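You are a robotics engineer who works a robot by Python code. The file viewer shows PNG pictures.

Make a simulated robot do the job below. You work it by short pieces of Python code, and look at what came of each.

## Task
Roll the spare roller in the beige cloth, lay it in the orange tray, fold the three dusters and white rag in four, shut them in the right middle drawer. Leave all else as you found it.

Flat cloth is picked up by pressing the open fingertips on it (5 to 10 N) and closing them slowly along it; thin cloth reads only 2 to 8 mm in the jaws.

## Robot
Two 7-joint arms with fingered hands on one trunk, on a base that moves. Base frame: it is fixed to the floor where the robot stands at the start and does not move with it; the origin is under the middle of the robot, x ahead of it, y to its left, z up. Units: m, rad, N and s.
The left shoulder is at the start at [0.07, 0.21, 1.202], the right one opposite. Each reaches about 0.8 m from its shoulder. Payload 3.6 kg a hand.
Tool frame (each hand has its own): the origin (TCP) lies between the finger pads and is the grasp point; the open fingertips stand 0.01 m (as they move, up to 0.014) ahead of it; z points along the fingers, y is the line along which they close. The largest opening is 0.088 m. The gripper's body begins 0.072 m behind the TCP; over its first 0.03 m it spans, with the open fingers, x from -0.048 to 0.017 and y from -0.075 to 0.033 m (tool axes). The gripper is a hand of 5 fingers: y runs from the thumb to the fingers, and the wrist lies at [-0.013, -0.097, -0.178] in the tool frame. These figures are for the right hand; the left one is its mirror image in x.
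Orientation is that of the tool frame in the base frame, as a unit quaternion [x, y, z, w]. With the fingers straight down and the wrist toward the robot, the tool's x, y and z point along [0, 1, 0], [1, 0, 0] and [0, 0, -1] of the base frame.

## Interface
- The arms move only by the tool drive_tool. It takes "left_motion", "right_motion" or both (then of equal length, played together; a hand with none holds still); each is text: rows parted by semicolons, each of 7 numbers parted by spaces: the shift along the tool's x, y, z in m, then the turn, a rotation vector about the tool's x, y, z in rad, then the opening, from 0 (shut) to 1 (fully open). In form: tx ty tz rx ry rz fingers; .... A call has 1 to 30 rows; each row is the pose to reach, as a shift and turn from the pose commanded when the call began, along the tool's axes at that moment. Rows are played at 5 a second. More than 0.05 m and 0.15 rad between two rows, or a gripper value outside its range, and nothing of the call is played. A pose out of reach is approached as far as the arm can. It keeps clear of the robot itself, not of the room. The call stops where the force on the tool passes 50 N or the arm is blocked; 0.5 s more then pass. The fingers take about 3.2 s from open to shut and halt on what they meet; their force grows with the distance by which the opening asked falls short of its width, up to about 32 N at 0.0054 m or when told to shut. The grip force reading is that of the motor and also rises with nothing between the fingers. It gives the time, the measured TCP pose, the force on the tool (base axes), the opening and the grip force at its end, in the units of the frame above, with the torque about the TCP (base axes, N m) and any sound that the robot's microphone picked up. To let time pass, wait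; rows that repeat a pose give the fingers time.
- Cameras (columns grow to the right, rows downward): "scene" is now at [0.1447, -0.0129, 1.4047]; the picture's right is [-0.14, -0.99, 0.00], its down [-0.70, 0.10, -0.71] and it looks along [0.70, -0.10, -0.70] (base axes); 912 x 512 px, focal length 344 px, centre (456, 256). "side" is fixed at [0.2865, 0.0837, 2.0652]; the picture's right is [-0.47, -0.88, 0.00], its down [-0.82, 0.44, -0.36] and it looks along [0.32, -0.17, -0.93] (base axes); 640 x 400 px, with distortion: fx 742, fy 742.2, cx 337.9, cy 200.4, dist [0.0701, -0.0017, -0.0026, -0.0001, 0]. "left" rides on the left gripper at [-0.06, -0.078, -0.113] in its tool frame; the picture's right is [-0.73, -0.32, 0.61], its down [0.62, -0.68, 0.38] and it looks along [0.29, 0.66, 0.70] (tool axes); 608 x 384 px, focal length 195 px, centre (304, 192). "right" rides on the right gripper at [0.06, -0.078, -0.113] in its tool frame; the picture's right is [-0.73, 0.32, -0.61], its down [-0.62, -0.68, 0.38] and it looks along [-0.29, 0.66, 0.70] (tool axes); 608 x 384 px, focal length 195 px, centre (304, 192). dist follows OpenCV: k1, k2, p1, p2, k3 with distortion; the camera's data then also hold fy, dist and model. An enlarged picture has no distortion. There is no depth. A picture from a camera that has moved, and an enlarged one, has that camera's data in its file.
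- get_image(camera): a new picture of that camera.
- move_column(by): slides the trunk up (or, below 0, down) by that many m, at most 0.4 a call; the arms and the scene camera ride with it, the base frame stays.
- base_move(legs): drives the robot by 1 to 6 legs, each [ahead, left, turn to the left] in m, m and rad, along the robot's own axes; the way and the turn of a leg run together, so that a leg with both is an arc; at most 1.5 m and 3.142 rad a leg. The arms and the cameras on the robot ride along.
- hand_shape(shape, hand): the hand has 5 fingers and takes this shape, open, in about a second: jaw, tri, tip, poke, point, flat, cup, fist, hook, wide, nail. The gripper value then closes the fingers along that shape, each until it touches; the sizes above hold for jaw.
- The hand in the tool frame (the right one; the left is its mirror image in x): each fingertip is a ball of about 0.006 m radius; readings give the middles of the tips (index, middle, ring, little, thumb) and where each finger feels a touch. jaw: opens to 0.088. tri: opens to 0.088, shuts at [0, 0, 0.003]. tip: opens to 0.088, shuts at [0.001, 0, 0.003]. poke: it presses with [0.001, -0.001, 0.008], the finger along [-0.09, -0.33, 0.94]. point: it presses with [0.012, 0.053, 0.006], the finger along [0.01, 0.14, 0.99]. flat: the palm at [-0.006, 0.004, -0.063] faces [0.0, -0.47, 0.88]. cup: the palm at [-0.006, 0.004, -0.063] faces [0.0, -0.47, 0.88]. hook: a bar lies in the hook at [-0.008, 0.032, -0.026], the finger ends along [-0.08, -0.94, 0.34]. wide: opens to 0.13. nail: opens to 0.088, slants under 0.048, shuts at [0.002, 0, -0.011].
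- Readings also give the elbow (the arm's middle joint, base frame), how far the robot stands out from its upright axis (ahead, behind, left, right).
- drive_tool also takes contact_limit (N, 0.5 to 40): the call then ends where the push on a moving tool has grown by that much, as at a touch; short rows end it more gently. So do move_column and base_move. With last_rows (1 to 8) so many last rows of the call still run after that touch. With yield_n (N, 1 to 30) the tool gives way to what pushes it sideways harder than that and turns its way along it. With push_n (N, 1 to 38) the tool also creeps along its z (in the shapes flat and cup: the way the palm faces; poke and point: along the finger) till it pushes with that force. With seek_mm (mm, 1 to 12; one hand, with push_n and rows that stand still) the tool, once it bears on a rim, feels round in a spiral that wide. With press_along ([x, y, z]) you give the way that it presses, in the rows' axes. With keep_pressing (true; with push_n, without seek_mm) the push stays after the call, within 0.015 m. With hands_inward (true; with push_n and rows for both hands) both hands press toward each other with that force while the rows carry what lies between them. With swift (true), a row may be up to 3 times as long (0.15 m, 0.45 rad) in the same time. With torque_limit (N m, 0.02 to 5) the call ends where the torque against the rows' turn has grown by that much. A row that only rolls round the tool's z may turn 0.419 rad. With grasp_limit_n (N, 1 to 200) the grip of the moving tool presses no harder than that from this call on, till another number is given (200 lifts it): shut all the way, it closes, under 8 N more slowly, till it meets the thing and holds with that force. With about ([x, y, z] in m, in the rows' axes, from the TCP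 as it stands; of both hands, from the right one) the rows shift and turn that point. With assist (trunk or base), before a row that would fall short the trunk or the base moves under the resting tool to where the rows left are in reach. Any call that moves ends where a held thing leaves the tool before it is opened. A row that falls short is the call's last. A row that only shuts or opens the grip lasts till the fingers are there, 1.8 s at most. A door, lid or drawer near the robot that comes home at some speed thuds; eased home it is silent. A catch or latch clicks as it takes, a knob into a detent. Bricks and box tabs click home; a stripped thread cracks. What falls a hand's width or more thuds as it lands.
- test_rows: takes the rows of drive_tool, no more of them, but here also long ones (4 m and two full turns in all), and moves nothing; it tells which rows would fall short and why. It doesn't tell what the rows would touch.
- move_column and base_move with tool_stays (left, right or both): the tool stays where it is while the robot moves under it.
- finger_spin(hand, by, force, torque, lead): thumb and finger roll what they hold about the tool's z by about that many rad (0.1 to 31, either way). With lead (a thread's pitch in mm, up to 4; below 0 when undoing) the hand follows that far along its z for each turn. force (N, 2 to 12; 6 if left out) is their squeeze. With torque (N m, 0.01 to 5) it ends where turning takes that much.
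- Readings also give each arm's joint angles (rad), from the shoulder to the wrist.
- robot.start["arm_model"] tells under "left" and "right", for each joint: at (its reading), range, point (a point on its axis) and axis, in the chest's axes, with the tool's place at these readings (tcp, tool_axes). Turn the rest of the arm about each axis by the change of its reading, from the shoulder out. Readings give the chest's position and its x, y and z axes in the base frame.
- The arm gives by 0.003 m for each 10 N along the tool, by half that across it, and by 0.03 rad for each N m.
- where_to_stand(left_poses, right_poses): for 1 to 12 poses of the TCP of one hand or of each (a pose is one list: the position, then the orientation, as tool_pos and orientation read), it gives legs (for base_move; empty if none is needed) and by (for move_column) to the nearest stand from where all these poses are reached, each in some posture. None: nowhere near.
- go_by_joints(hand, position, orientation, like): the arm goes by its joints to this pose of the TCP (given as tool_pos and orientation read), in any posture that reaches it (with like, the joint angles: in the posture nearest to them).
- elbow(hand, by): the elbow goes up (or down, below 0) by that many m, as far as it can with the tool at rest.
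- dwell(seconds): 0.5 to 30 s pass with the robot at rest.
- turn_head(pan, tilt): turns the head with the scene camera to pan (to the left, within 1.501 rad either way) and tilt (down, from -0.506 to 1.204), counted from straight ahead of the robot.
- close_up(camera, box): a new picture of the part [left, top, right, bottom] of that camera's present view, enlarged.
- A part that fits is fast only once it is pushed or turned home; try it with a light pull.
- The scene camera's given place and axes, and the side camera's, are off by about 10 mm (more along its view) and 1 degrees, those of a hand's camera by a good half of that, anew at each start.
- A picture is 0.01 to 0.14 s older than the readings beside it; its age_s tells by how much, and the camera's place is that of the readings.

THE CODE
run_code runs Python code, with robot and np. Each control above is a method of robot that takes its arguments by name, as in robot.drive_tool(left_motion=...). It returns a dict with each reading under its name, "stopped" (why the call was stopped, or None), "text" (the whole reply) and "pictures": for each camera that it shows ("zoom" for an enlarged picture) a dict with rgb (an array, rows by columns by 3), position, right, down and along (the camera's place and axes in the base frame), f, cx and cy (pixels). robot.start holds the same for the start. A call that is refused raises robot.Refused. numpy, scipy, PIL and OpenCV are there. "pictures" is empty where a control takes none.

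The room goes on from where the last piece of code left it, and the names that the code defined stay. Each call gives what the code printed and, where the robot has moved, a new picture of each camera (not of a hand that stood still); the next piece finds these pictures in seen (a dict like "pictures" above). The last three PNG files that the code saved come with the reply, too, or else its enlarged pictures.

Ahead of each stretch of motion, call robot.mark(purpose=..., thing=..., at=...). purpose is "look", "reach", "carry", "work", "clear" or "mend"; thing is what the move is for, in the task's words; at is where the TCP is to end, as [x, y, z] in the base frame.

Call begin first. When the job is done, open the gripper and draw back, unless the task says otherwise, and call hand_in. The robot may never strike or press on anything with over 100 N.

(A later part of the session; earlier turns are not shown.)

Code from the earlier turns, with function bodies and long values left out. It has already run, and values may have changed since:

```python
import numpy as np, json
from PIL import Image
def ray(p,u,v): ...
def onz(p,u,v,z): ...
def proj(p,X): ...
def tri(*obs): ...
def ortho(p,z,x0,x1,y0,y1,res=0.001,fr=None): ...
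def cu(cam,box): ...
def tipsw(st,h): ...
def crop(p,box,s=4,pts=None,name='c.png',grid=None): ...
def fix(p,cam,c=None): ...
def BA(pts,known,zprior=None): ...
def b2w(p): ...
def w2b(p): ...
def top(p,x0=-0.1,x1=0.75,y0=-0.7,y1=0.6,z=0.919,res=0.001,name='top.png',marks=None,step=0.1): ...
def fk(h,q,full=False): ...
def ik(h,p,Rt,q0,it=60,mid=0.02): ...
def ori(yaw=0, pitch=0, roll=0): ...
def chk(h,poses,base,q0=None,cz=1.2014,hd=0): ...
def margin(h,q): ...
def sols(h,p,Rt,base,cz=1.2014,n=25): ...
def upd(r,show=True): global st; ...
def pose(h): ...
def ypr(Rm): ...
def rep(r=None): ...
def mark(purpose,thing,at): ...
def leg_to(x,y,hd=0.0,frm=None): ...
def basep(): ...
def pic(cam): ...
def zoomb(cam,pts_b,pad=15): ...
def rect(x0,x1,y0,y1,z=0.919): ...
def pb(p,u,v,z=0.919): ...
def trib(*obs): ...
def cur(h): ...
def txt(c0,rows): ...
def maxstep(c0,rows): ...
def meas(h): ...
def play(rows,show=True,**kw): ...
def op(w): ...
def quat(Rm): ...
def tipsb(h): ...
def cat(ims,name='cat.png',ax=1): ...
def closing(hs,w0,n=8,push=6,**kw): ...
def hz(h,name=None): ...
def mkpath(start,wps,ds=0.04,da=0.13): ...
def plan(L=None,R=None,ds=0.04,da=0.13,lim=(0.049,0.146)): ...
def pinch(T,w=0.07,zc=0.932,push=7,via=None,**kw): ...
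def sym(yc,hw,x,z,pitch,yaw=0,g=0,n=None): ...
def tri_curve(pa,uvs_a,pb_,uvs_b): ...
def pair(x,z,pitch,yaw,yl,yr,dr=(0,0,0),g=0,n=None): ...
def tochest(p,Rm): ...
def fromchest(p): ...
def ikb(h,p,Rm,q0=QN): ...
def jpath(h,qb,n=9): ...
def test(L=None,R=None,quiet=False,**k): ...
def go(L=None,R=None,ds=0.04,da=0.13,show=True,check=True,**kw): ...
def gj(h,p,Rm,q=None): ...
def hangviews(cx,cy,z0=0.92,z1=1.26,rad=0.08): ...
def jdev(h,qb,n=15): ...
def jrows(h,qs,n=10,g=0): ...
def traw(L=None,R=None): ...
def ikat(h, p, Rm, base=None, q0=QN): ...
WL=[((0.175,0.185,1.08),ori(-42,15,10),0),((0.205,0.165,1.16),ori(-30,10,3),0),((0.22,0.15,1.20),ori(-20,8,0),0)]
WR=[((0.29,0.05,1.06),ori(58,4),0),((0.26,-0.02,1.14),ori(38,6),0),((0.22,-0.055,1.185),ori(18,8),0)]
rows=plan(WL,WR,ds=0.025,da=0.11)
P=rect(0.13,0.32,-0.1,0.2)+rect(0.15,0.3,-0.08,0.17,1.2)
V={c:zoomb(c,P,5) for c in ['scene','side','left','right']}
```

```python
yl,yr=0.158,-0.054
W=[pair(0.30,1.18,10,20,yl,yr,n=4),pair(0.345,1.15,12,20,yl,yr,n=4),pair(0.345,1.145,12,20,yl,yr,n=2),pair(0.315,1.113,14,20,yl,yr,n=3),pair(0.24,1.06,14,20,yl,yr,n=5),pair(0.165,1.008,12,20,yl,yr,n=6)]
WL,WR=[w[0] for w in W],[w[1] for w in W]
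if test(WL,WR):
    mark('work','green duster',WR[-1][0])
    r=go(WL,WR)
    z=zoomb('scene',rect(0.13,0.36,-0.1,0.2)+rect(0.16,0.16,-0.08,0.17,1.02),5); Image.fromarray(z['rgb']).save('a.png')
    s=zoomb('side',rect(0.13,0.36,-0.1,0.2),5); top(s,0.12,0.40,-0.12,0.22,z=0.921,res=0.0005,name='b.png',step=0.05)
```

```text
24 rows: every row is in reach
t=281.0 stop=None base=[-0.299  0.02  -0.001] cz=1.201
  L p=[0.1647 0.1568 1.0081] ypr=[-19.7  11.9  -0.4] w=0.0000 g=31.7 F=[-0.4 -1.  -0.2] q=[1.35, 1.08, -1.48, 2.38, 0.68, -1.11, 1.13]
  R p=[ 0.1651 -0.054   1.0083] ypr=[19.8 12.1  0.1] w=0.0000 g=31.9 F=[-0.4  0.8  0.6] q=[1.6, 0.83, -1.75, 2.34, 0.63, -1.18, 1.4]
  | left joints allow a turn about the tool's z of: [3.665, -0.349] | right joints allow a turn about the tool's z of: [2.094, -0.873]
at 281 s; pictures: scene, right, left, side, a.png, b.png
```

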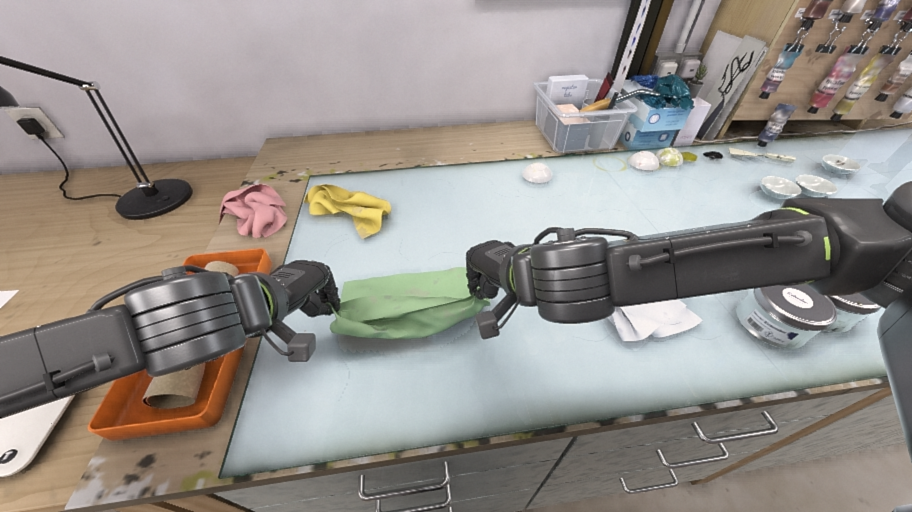

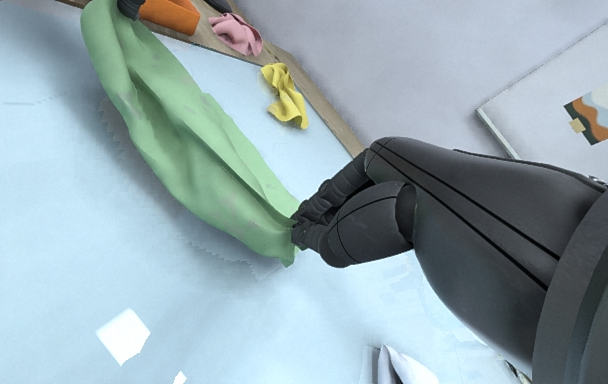

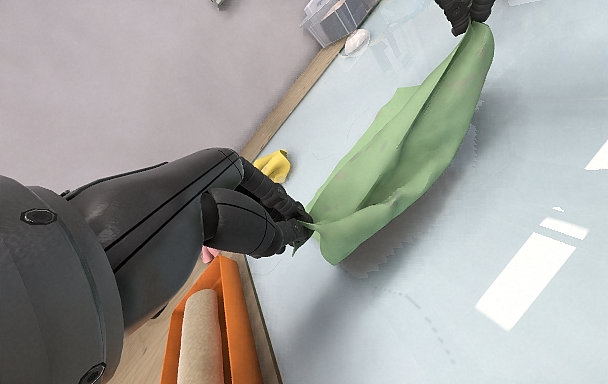

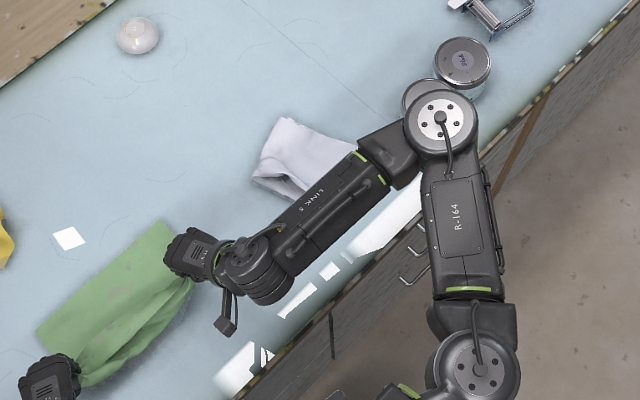

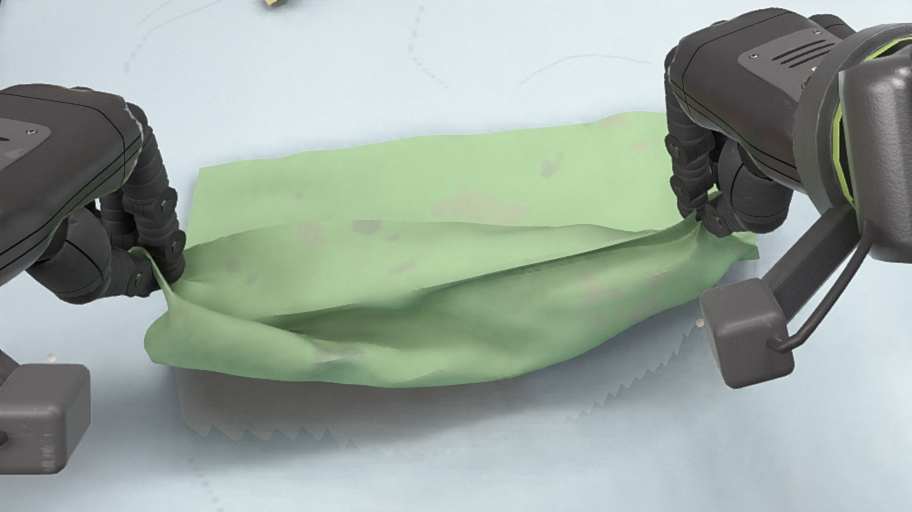

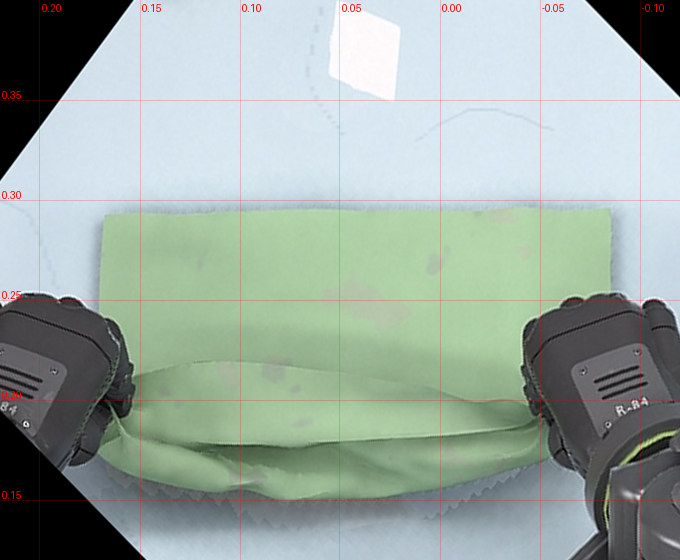

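```python
WL=[((0.20,0.150,1.003),ori(-18,8),0,4),((0.24,0.143,0.975),ori(-14,3),0,5),((0.260,0.141,0.945),ori(-12,0),0,5)]
WR=[((0.20,-0.061,1.003),ori(16,8),0,4),((0.237,-0.069,0.975),ori(10,3),0,5),((0.255,-0.072,0.942),ori(6,0),0,5)]
if test(WL,WR):
    mark('work','green duster',WR[-1][0])
    r=go(WL,WR)
    z=zoomb('scene',rect(0.14,0.33,-0.1,0.19),5); Image.fromarray(z['rgb']).save('a.png')
    top(z,0.12,0.36,-0.12,0.22,z=0.925,res=0.0005,name='b.png',step=0.05)
    cat([hz('left'),hz('right')],'c.png')
```

```text
14 rows: every row is in reach
t=284.3 stop=None base=[-0.298  0.02  -0.001] cz=1.202
  L p=[0.2593 0.1412 0.945 ] ypr=[-12.3   0.1   0.1] w=0.0000 g=31.6 F=[-0.5 -0.4 -0.5] q=[1.34, 0.75, -1.53, 1.85, 0.83, -1.12, 1.03]
  R p=[ 0.2545 -0.0722  0.9418] ypr=[ 6.  -0.  -0.2] w=0.0000 g=31.9 F=[-0.5  0.1  0.7] q=[1.52, 0.64, -1.77, 1.84, 0.83, -1.13, 1.32]
  | left joints allow a turn about the tool's z of: [1.92, -1.745] | right joints allow a turn about the tool's z of: [1.571, -2.094]
at 284 s; pictures: scene, right, left, side, a.png, b.png, c.png
```

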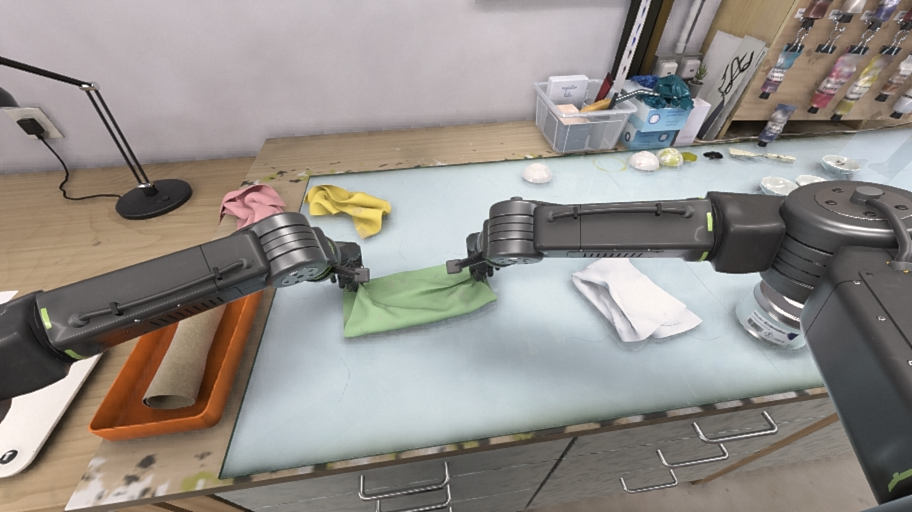

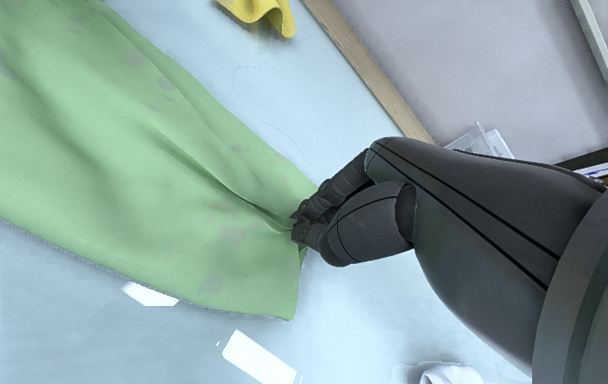

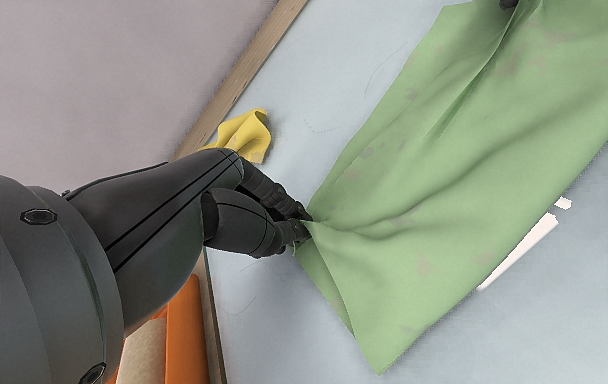

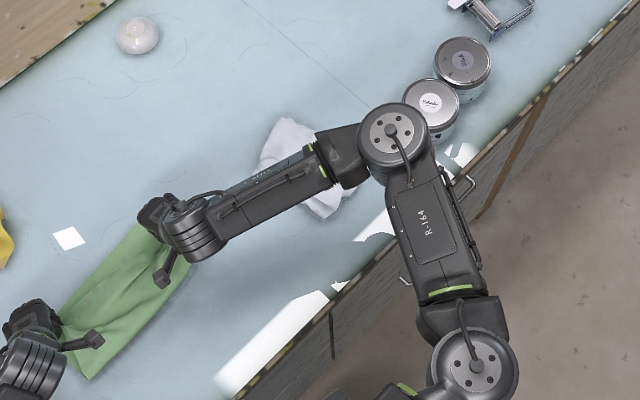

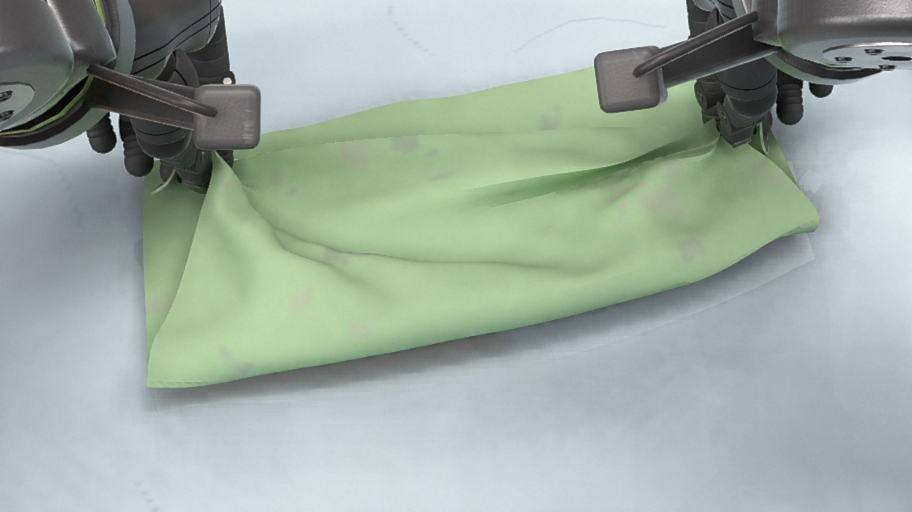

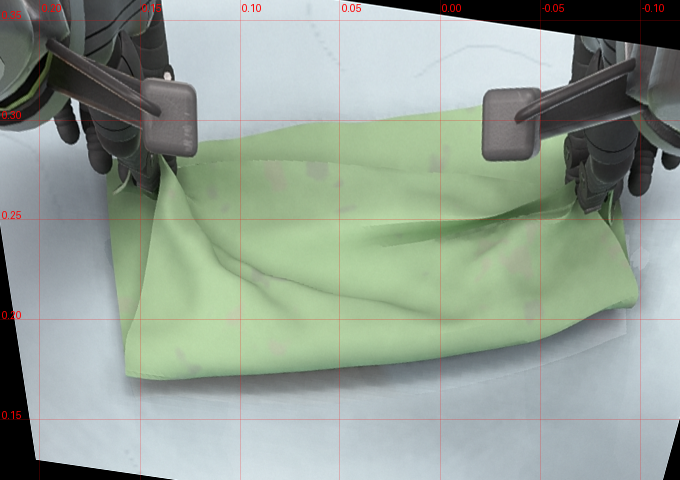

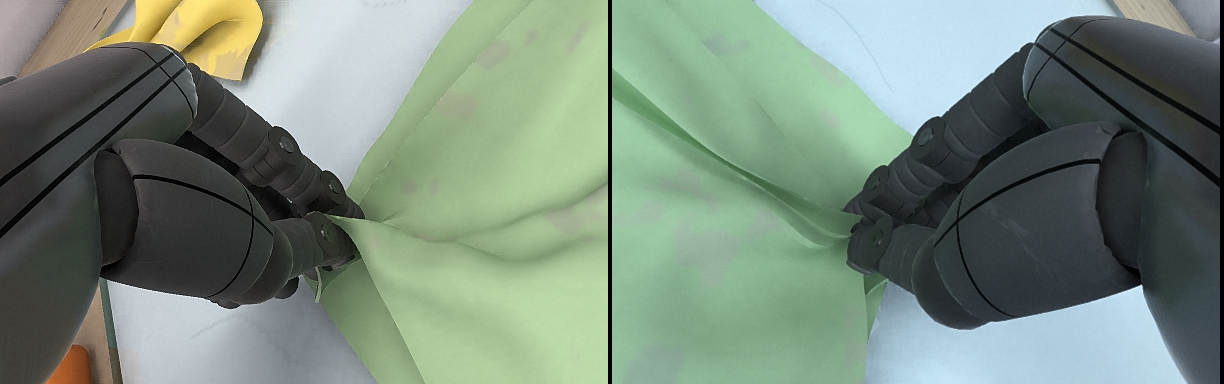

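```python
g=op(0.02)
WL=[((0.263,0.143,0.945),ori(-28,22),0,4),((0.268,0.145,0.944),ori(-44,40),0,4),((0.267,0.146,0.945),ori(-45,40),g,2),((0.250,0.168,0.947),ori(-46,40),g,3),((0.238,0.19,0.965),ori(-50,34),g,2),((0.235,0.19,1.02),ori(-62,20),op(0.04),3)]
WR=[((0.255,-0.072,0.936),ori(6,1),0,4),((0.256,-0.072,0.934),ori(6,1),0,4),((0.268,-0.071,0.934),ori(6,1),op(0.022),2),((0.281,-0.070,0.9345),ori(6,1),op(0.048),3),((0.281,-0.071,0.965),ori(10,2),op(0.05),2),((0.26,-0.11,1.02),ori(32,6),op(0.06),3)]
if test(WL,WR):
    mark('clear','green duster',WR[-1][0])
    r=go(WL,WR)
    z=zoomb('scene',rect(0.14,0.33,-0.1,0.19),5); Image.fromarray(z['rgb']).save('a.png')
    top(z,0.12,0.36,-0.12,0.22,z=0.925,res=0.0005,name='b.png',step=0.05)
```

```text
19 rows: every row is in reach
t=288.9 stop=None base=[-0.299  0.02  -0.001] cz=1.201
  L p=[0.2355 0.19   1.0195] ypr=[-61.6  19.7  -0.1] w=0.0392 g=0.1 F=[-0.8 -0.6 -0.7] q=[2.13, 0.93, -2.49, 1.8, -0.09, 0.37, 1.69]
  R p=[ 0.2608 -0.1098  1.02  ] ypr=[32.2  5.8  0.1] w=0.0599 g=0.0 F=[-0.8  0.6  0.3] q=[1.69, 0.88, -1.76, 1.88, 1.2, -0.79, 0.62]
  | left joints allow a turn about the tool's z of: [1.396, -0.175] | right joints allow a turn about the tool's z of: [2.269, -1.571]
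at 289 s; pictures: scene, right, left, side, a.png, b.png
```

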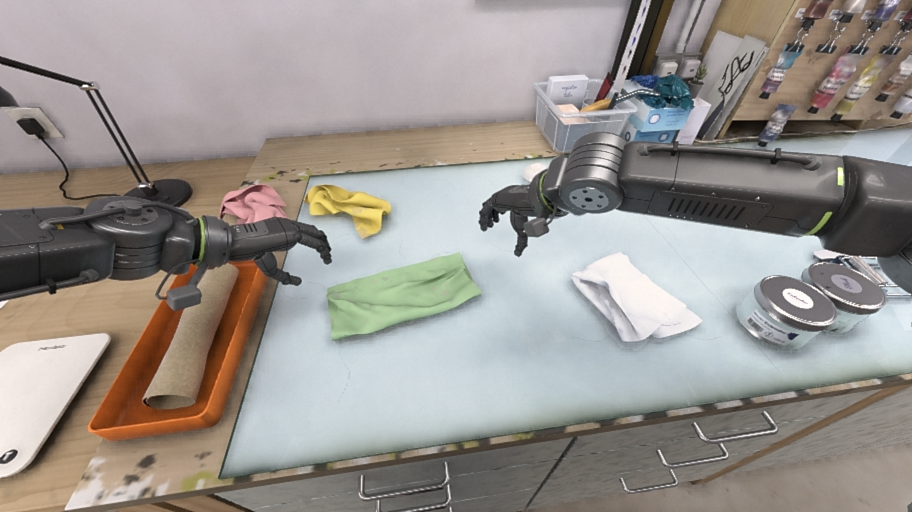

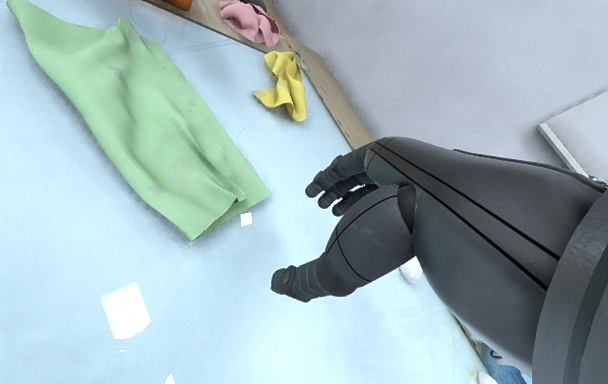

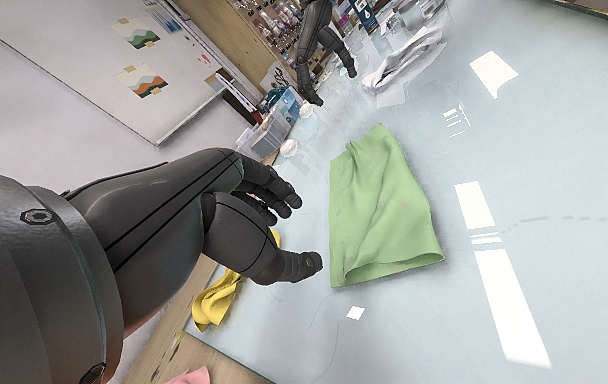

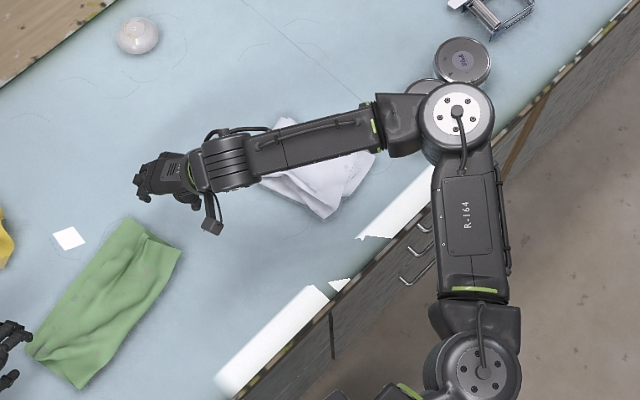

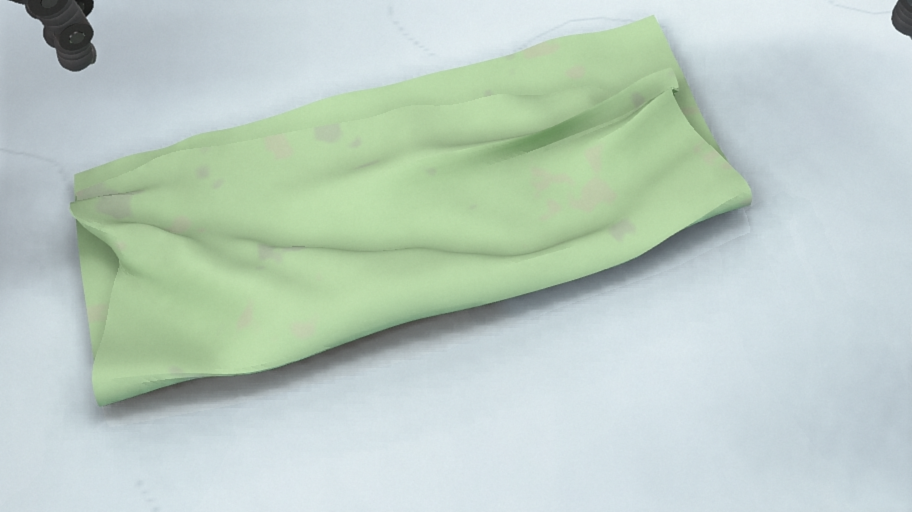

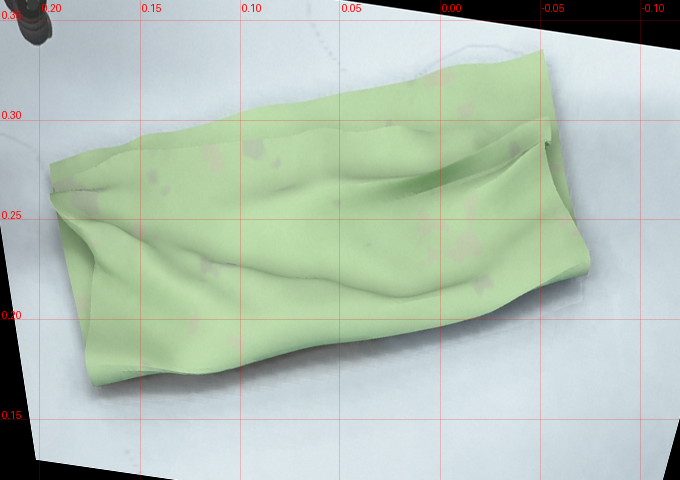

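```python
zl=fix(cu('left',[310,220,410,300]),'left'); zr=fix(cu('right',[180,160,290,245]),'right')
cat([zl,zr],'a.png')
s1=zoomb('scene',rect(0.22,0.29,0.15,0.2,0.93),4); s2=zoomb('scene',rect(0.25,0.34,-0.07,0.0,0.93),4)
Image.fromarray(s1['rgb']).save('b.png'); Image.fromarray(s2['rgb']).save('c.png')
```

```text
at 289 s; pictures: a.png, b.png, c.png
```

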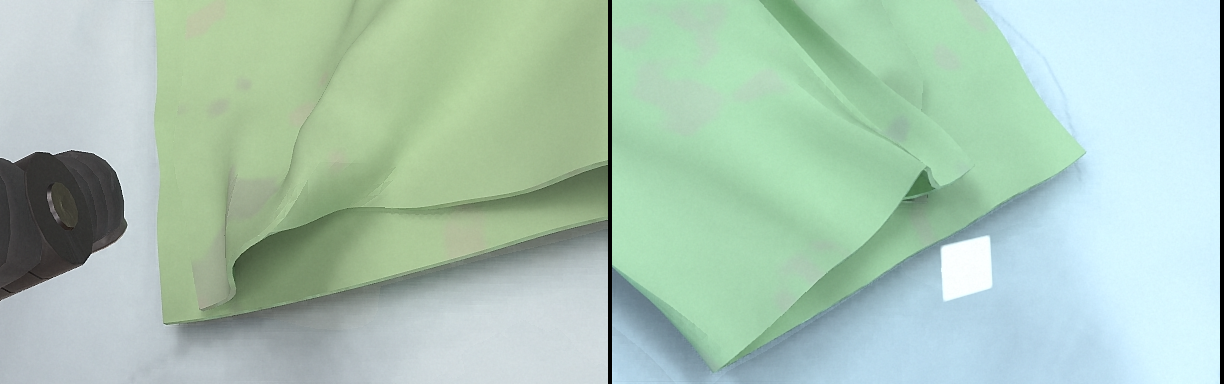

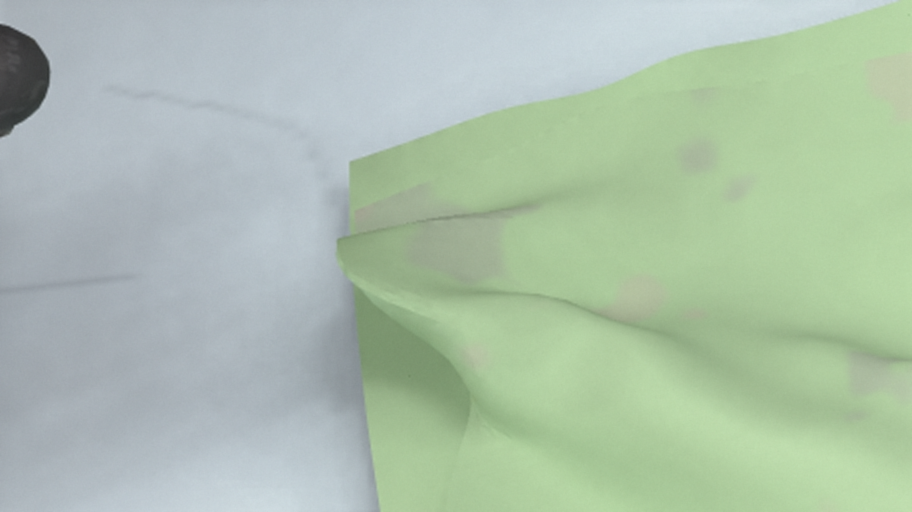

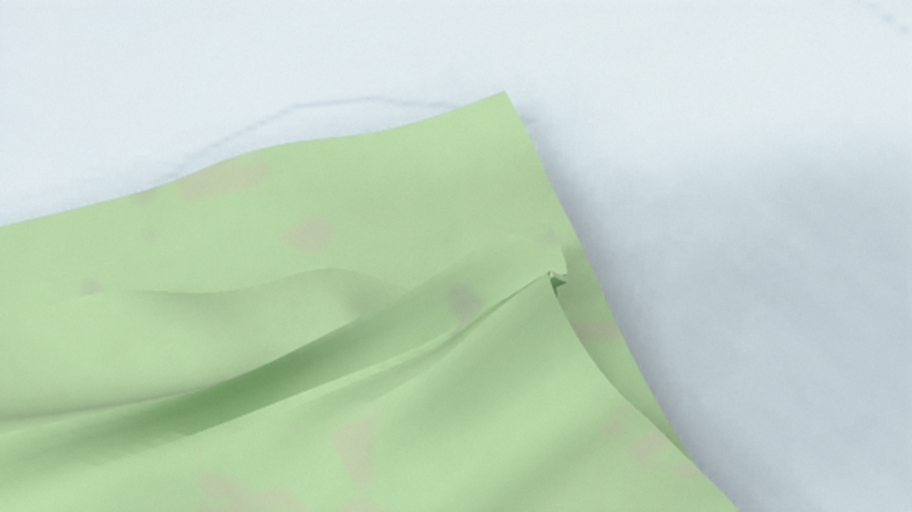

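```python
pL=np.array([0.284,0.069]); pR=np.array([0.204,0.0505]); oL=ori(-77,2); oR=ori(103,2); w=0.075; g=op(w)
WL=[((0.27,0.13,1.01),ori(-72,8),g),(np.r_[pL,0.965],oL,g),(np.r_[pL,0.935],oL,g)]
WR=[((0.215,-0.03,1.01),ori(80,4),g),(np.r_[pR,0.965],oR,g),(np.r_[pR,0.935],oR,g)]
print(test(WL,WR))
def duo(c,z,yaw,lean,hs=0.041,g=0,n=None,ll=None):
    # pair across the strip: left hand on the far side, right on the near side; yaw = turn of the strip; lean>0: fingertips lean to the right
    u=np.array([np.cos(np.radians(yaw)),np.sin(np.radians(yaw)),0]); c=np.r_[c,z]; t=() if n is None else (n,)
    return (c+hs*u,ori(yaw-90,lean if ll is None else ll),g)+t,(c-hs*u,ori(yaw+90,-lean),g)+t
c0=(pL+pR)/2
W=[duo(c0,0.975,13,0),duo(c0+[0,-0.02],1.05,10,0),duo((0.225,-0.2),1.045,5,12,ll=25),duo((0.225,-0.205),1.02,5,15,ll=30),duo((0.22,-0.15),0.97,5,22,ll=36),duo((0.218,-0.115),0.945,5,28,ll=40)]
print(test(WL+[x[0] for x in W],WR+[x[1] for x in W]))
```

```text
12 rows: every row is in reach
True
28 rows: every row is in reach
True
at 289 s; pictures: scene, side
```

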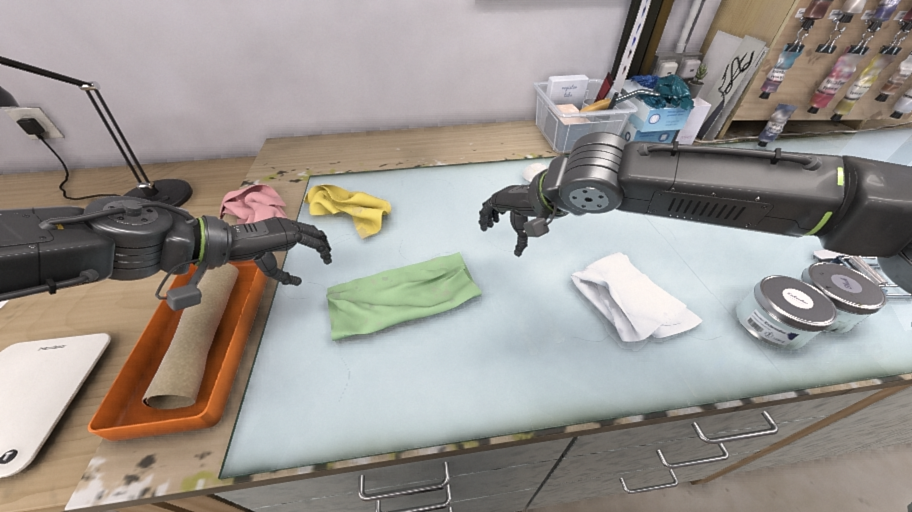

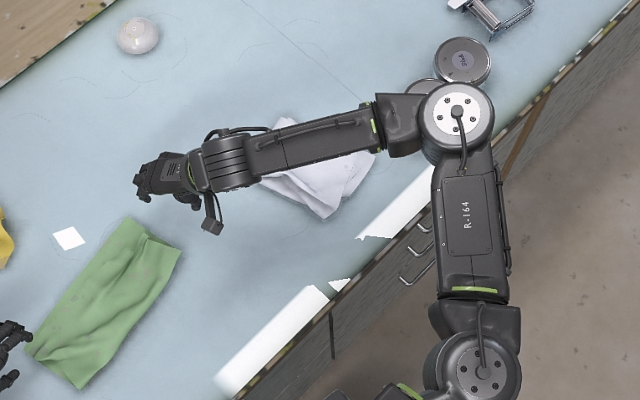

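```python
mark('reach','green duster',np.r_[pR,0.933])
r=pinch({'left':(pL,oL),'right':(pR,oR)},w=0.076,via={'left':WL[:1],'right':WR[:1]},zc=0.933,push=8)
z1=[hz('left'),hz('right')]
if not r['stopped']:
    mark('work','green duster',np.r_[pR,0.975])
    r=go([(np.r_[pL,0.975],oL,0,4)],[(np.r_[pR,0.975],oR,0,4)])
cat(z1,'a.png')
z=zoomb('scene',rect(0.15,0.33,-0.06,0.18)+[(0.28,0.07,1.0)],5); Image.fromarray(z['rgb']).save('b.png')
```

```text
t=296.9 stop=None base=[-0.3    0.02  -0.001] cz=1.201
  L p=[0.2829 0.0681 0.9305] ypr=[-77.1   2.    0.2] w=0.0000 g=32.3 F=[-1.1  0.1  5.5] q=[1.78, 0.38, -2.28, 1.28, -0.43, 0.58, 2.0]
  R p=[0.2034 0.052  0.9317] ypr=[102.9   2.   -0.1] w=0.0000 g=32.0 F=[-0.2  1.   8.8] q=[1.39, 0.37, -1.6, 1.37, 1.98, -1.0, -0.99]
  | left_mean force: [-0.34, -0.58, 7.94] | right_mean force: [-0.1, -0.16, 8.03] | left joints allow a turn about the tool's z of: [0.698, -0.349] | right joints allow a turn about the tool's z of: [2.793, -0.698]
t=298.6 stop=None base=[-0.298  0.02  -0.001] cz=1.201
  L p=[0.2844 0.0696 0.9725] ypr=[-77.1   2.1   0.2] w=0.0000 g=31.7 F=[-0.8 -0.8 -0.6] q=[1.87, 0.39, -2.29, 1.33, -0.43, 0.62, 2.04]
  R p=[0.204  0.0492 0.9724] ypr=[102.9   2.    0. ] w=0.0000 g=32.0 F=[-0.5  0.7 -0.3] q=[1.45, 0.4, -1.56, 1.42, 2.0, -1.06, -0.93]
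  | left joints allow a turn about the tool's z of: [0.698, -0.349] | right joints allow a turn about the tool's z of: [2.967, -0.698]
at 299 s; pictures: scene, right, left, side, a.png, b.png
```

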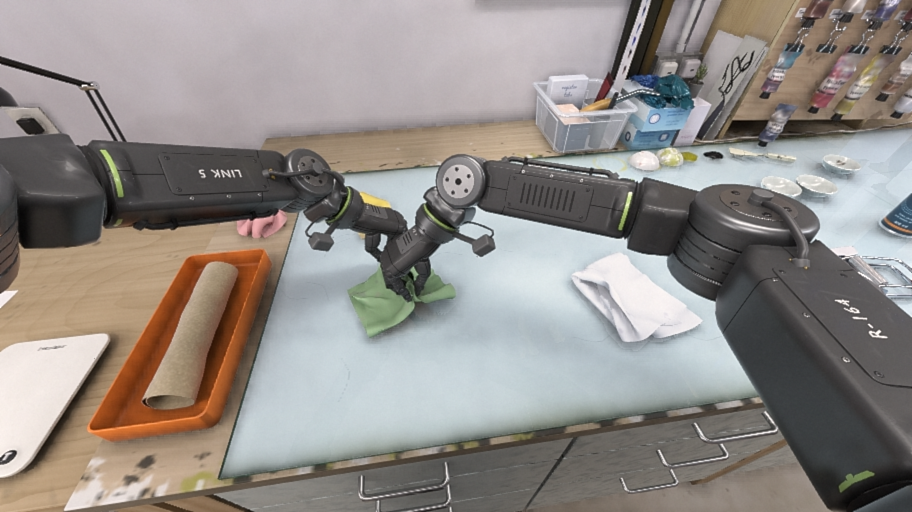

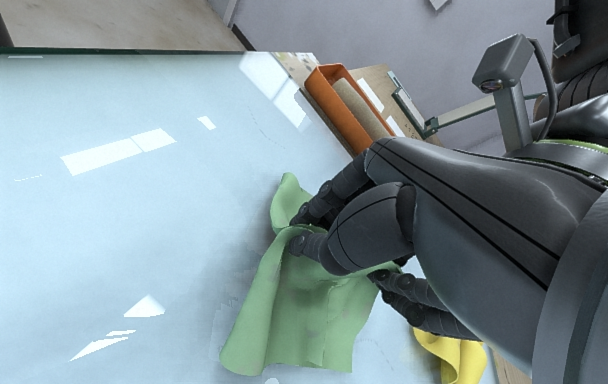

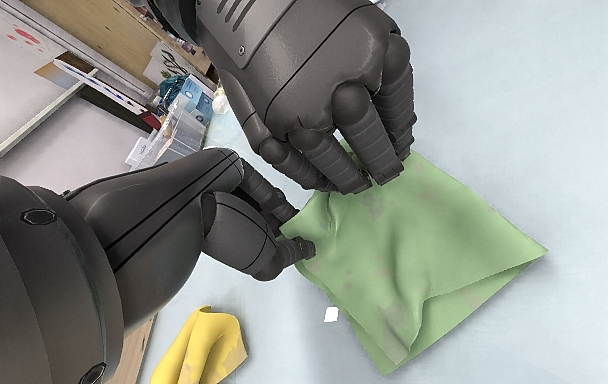

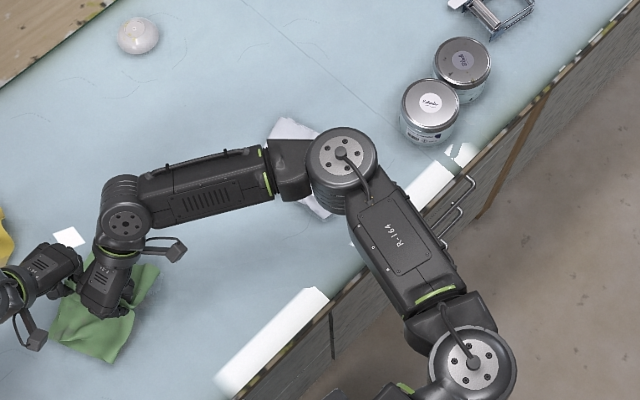

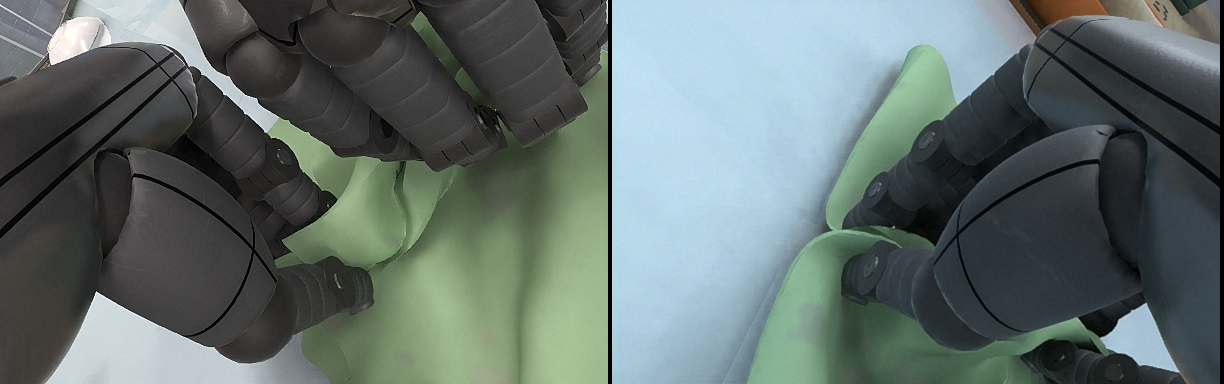

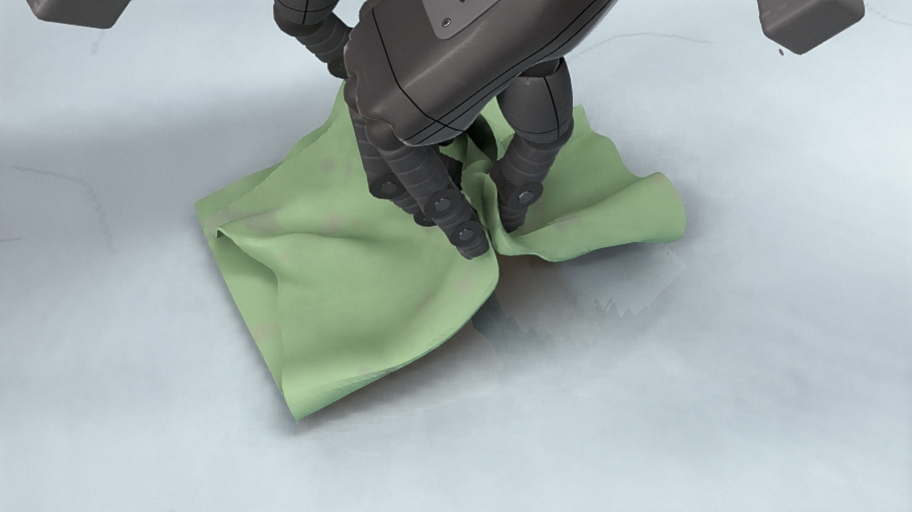

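```python
W=[duo(c0+[0,-0.005],1.04,12,0,hs=0.042,n=5),duo((0.235,-0.04),1.055,9,4,hs=0.043,ll=8,n=5),duo((0.222,-0.195),1.05,5,10,hs=0.043,ll=20,n=8)]
mark('work','green duster',W[-1][1][0])
r=go([x[0] for x in W],[x[1] for x in W])
P=rect(0.15,0.3,-0.26,-0.13)+rect(0.16,0.28,-0.22,-0.17,1.06)
V={c:zoomb(c,P,5) for c in ['scene','side','left','right']}
Image.fromarray(V['scene']['rgb']).save('a.png'); cat([V['left'],V['right']],'b.png')
```

```text
t=303.5 stop=None base=[-0.298  0.018 -0.001] cz=1.200
  L p=[ 0.2671 -0.1916  1.0506] ypr=[-84.7  20.1  -0.4] w=0.0000 g=31.9 F=[-1.5  0.2 -0.3] q=[1.7, -0.08, -1.9, 0.91, -0.43, 0.63, 2.11]
  R p=[ 0.1807 -0.1984  1.0493] ypr=[ 95.2 -10.    0.2] w=0.0000 g=31.6 F=[-0.5 -0.3  0.1] q=[1.81, 0.98, -1.76, 1.71, 2.1, -1.3, -1.0]
  | left joints allow a turn about the tool's z of: [0.349, -0.698] | right joints allow a turn about the tool's z of: [2.793, -0.698]
at 304 s; pictures: scene, right, left, side, a.png, b.png
```

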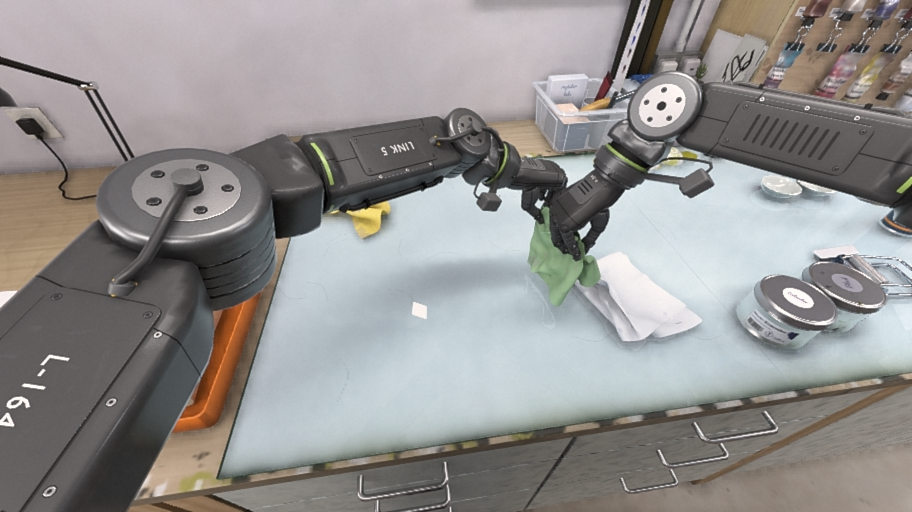

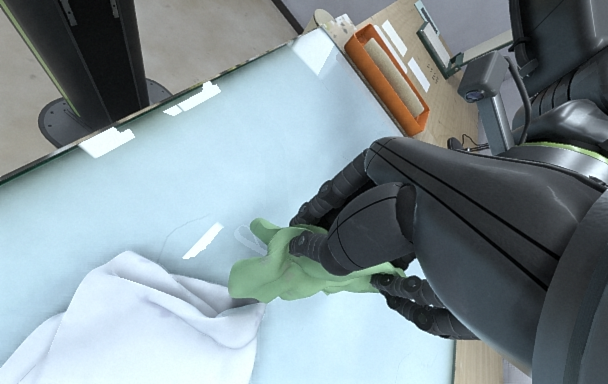

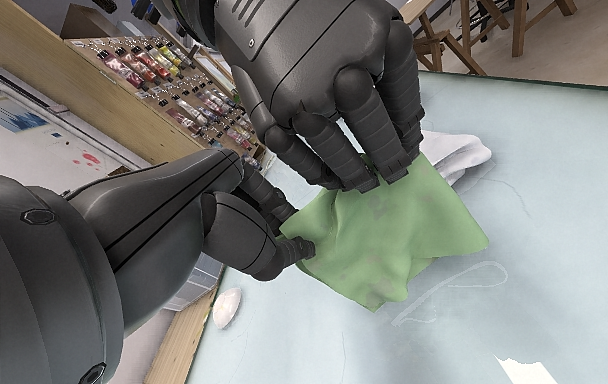

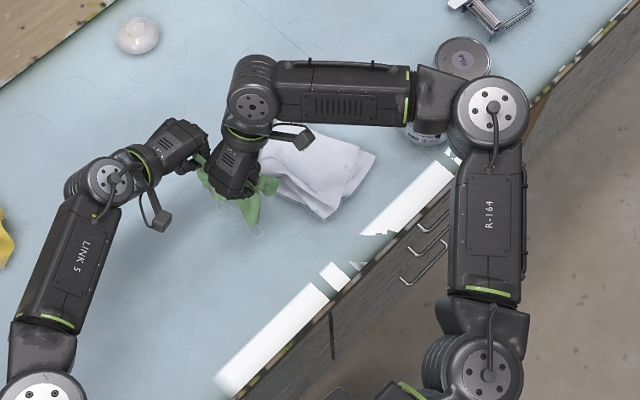

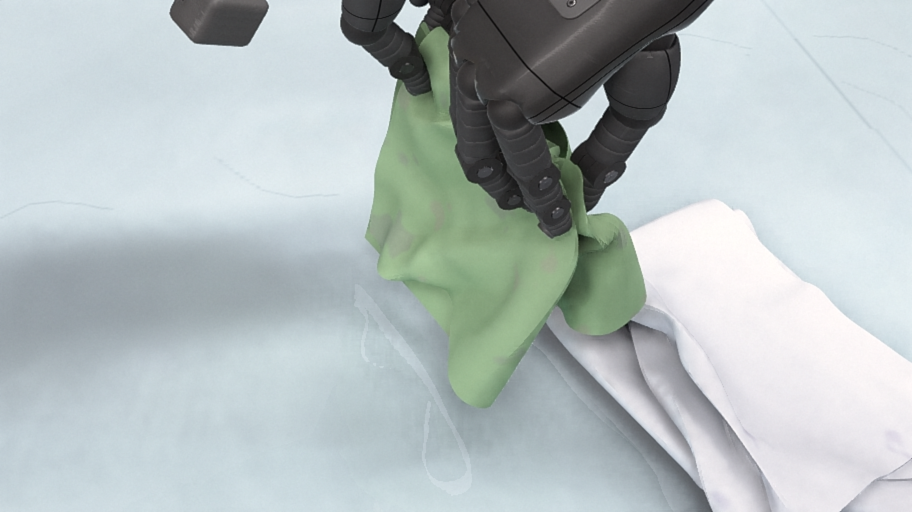

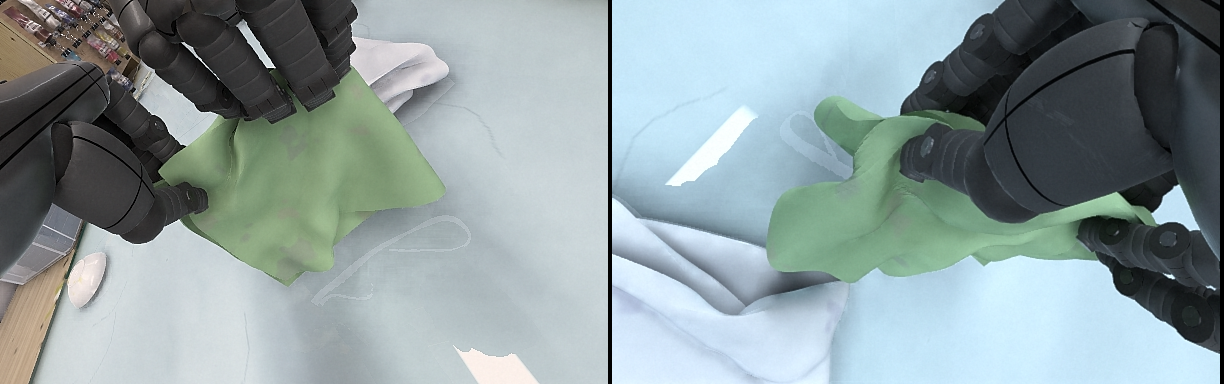

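```python
W=[duo((0.222,-0.19),1.022,4,14,hs=0.043,ll=26,n=3),duo((0.222,-0.155),0.99,3,22,hs=0.043,ll=34,n=4),duo((0.222,-0.115),0.963,2,30,hs=0.043,ll=40,n=4),duo((0.222,-0.085),0.945,2,35,hs=0.043,ll=43,n=4)]
if test([x[0] for x in W],[x[1] for x in W]):
    mark('work','green duster',W[-1][1][0])
    r=go([x[0] for x in W],[x[1] for x in W])
    P=rect(0.15,0.3,-0.22,-0.03)
    V={c:zoomb(c,P,5) for c in ['scene','side','left','right']}
    Image.fromarray(V['scene']['rgb']).save('a.png'); cat([V['left'],V['right']],'b.png'); Image.fromarray(V['side']['rgb']).save('c.png')
```

```text
15 rows: every row is in reach
t=307.7 stop=None base=[-0.298  0.02  -0.001] cz=1.201
  L p=[ 0.2651 -0.0828  0.9455] ypr=[-87.7  42.8   0. ] w=0.0000 g=32.0 F=[-2.5  1.  -0.2] q=[1.14, 0.28, -1.44, 1.05, -0.42, 0.74, 1.47]
  R p=[ 0.1798 -0.0862  0.9453] ypr=[ 91.9 -35.1  -0.6] w=0.0000 g=31.5 F=[ 0.2 -2.1  0. ] q=[1.75, 0.47, -1.97, 1.69, 1.7, -1.2, -0.44]
  | left joints allow a turn about the tool's z of: [0.524, -1.396] | right joints allow a turn about the tool's z of: [1.92, -0.873]
at 308 s; pictures: scene, right, left, side, a.png, b.png, c.png
```

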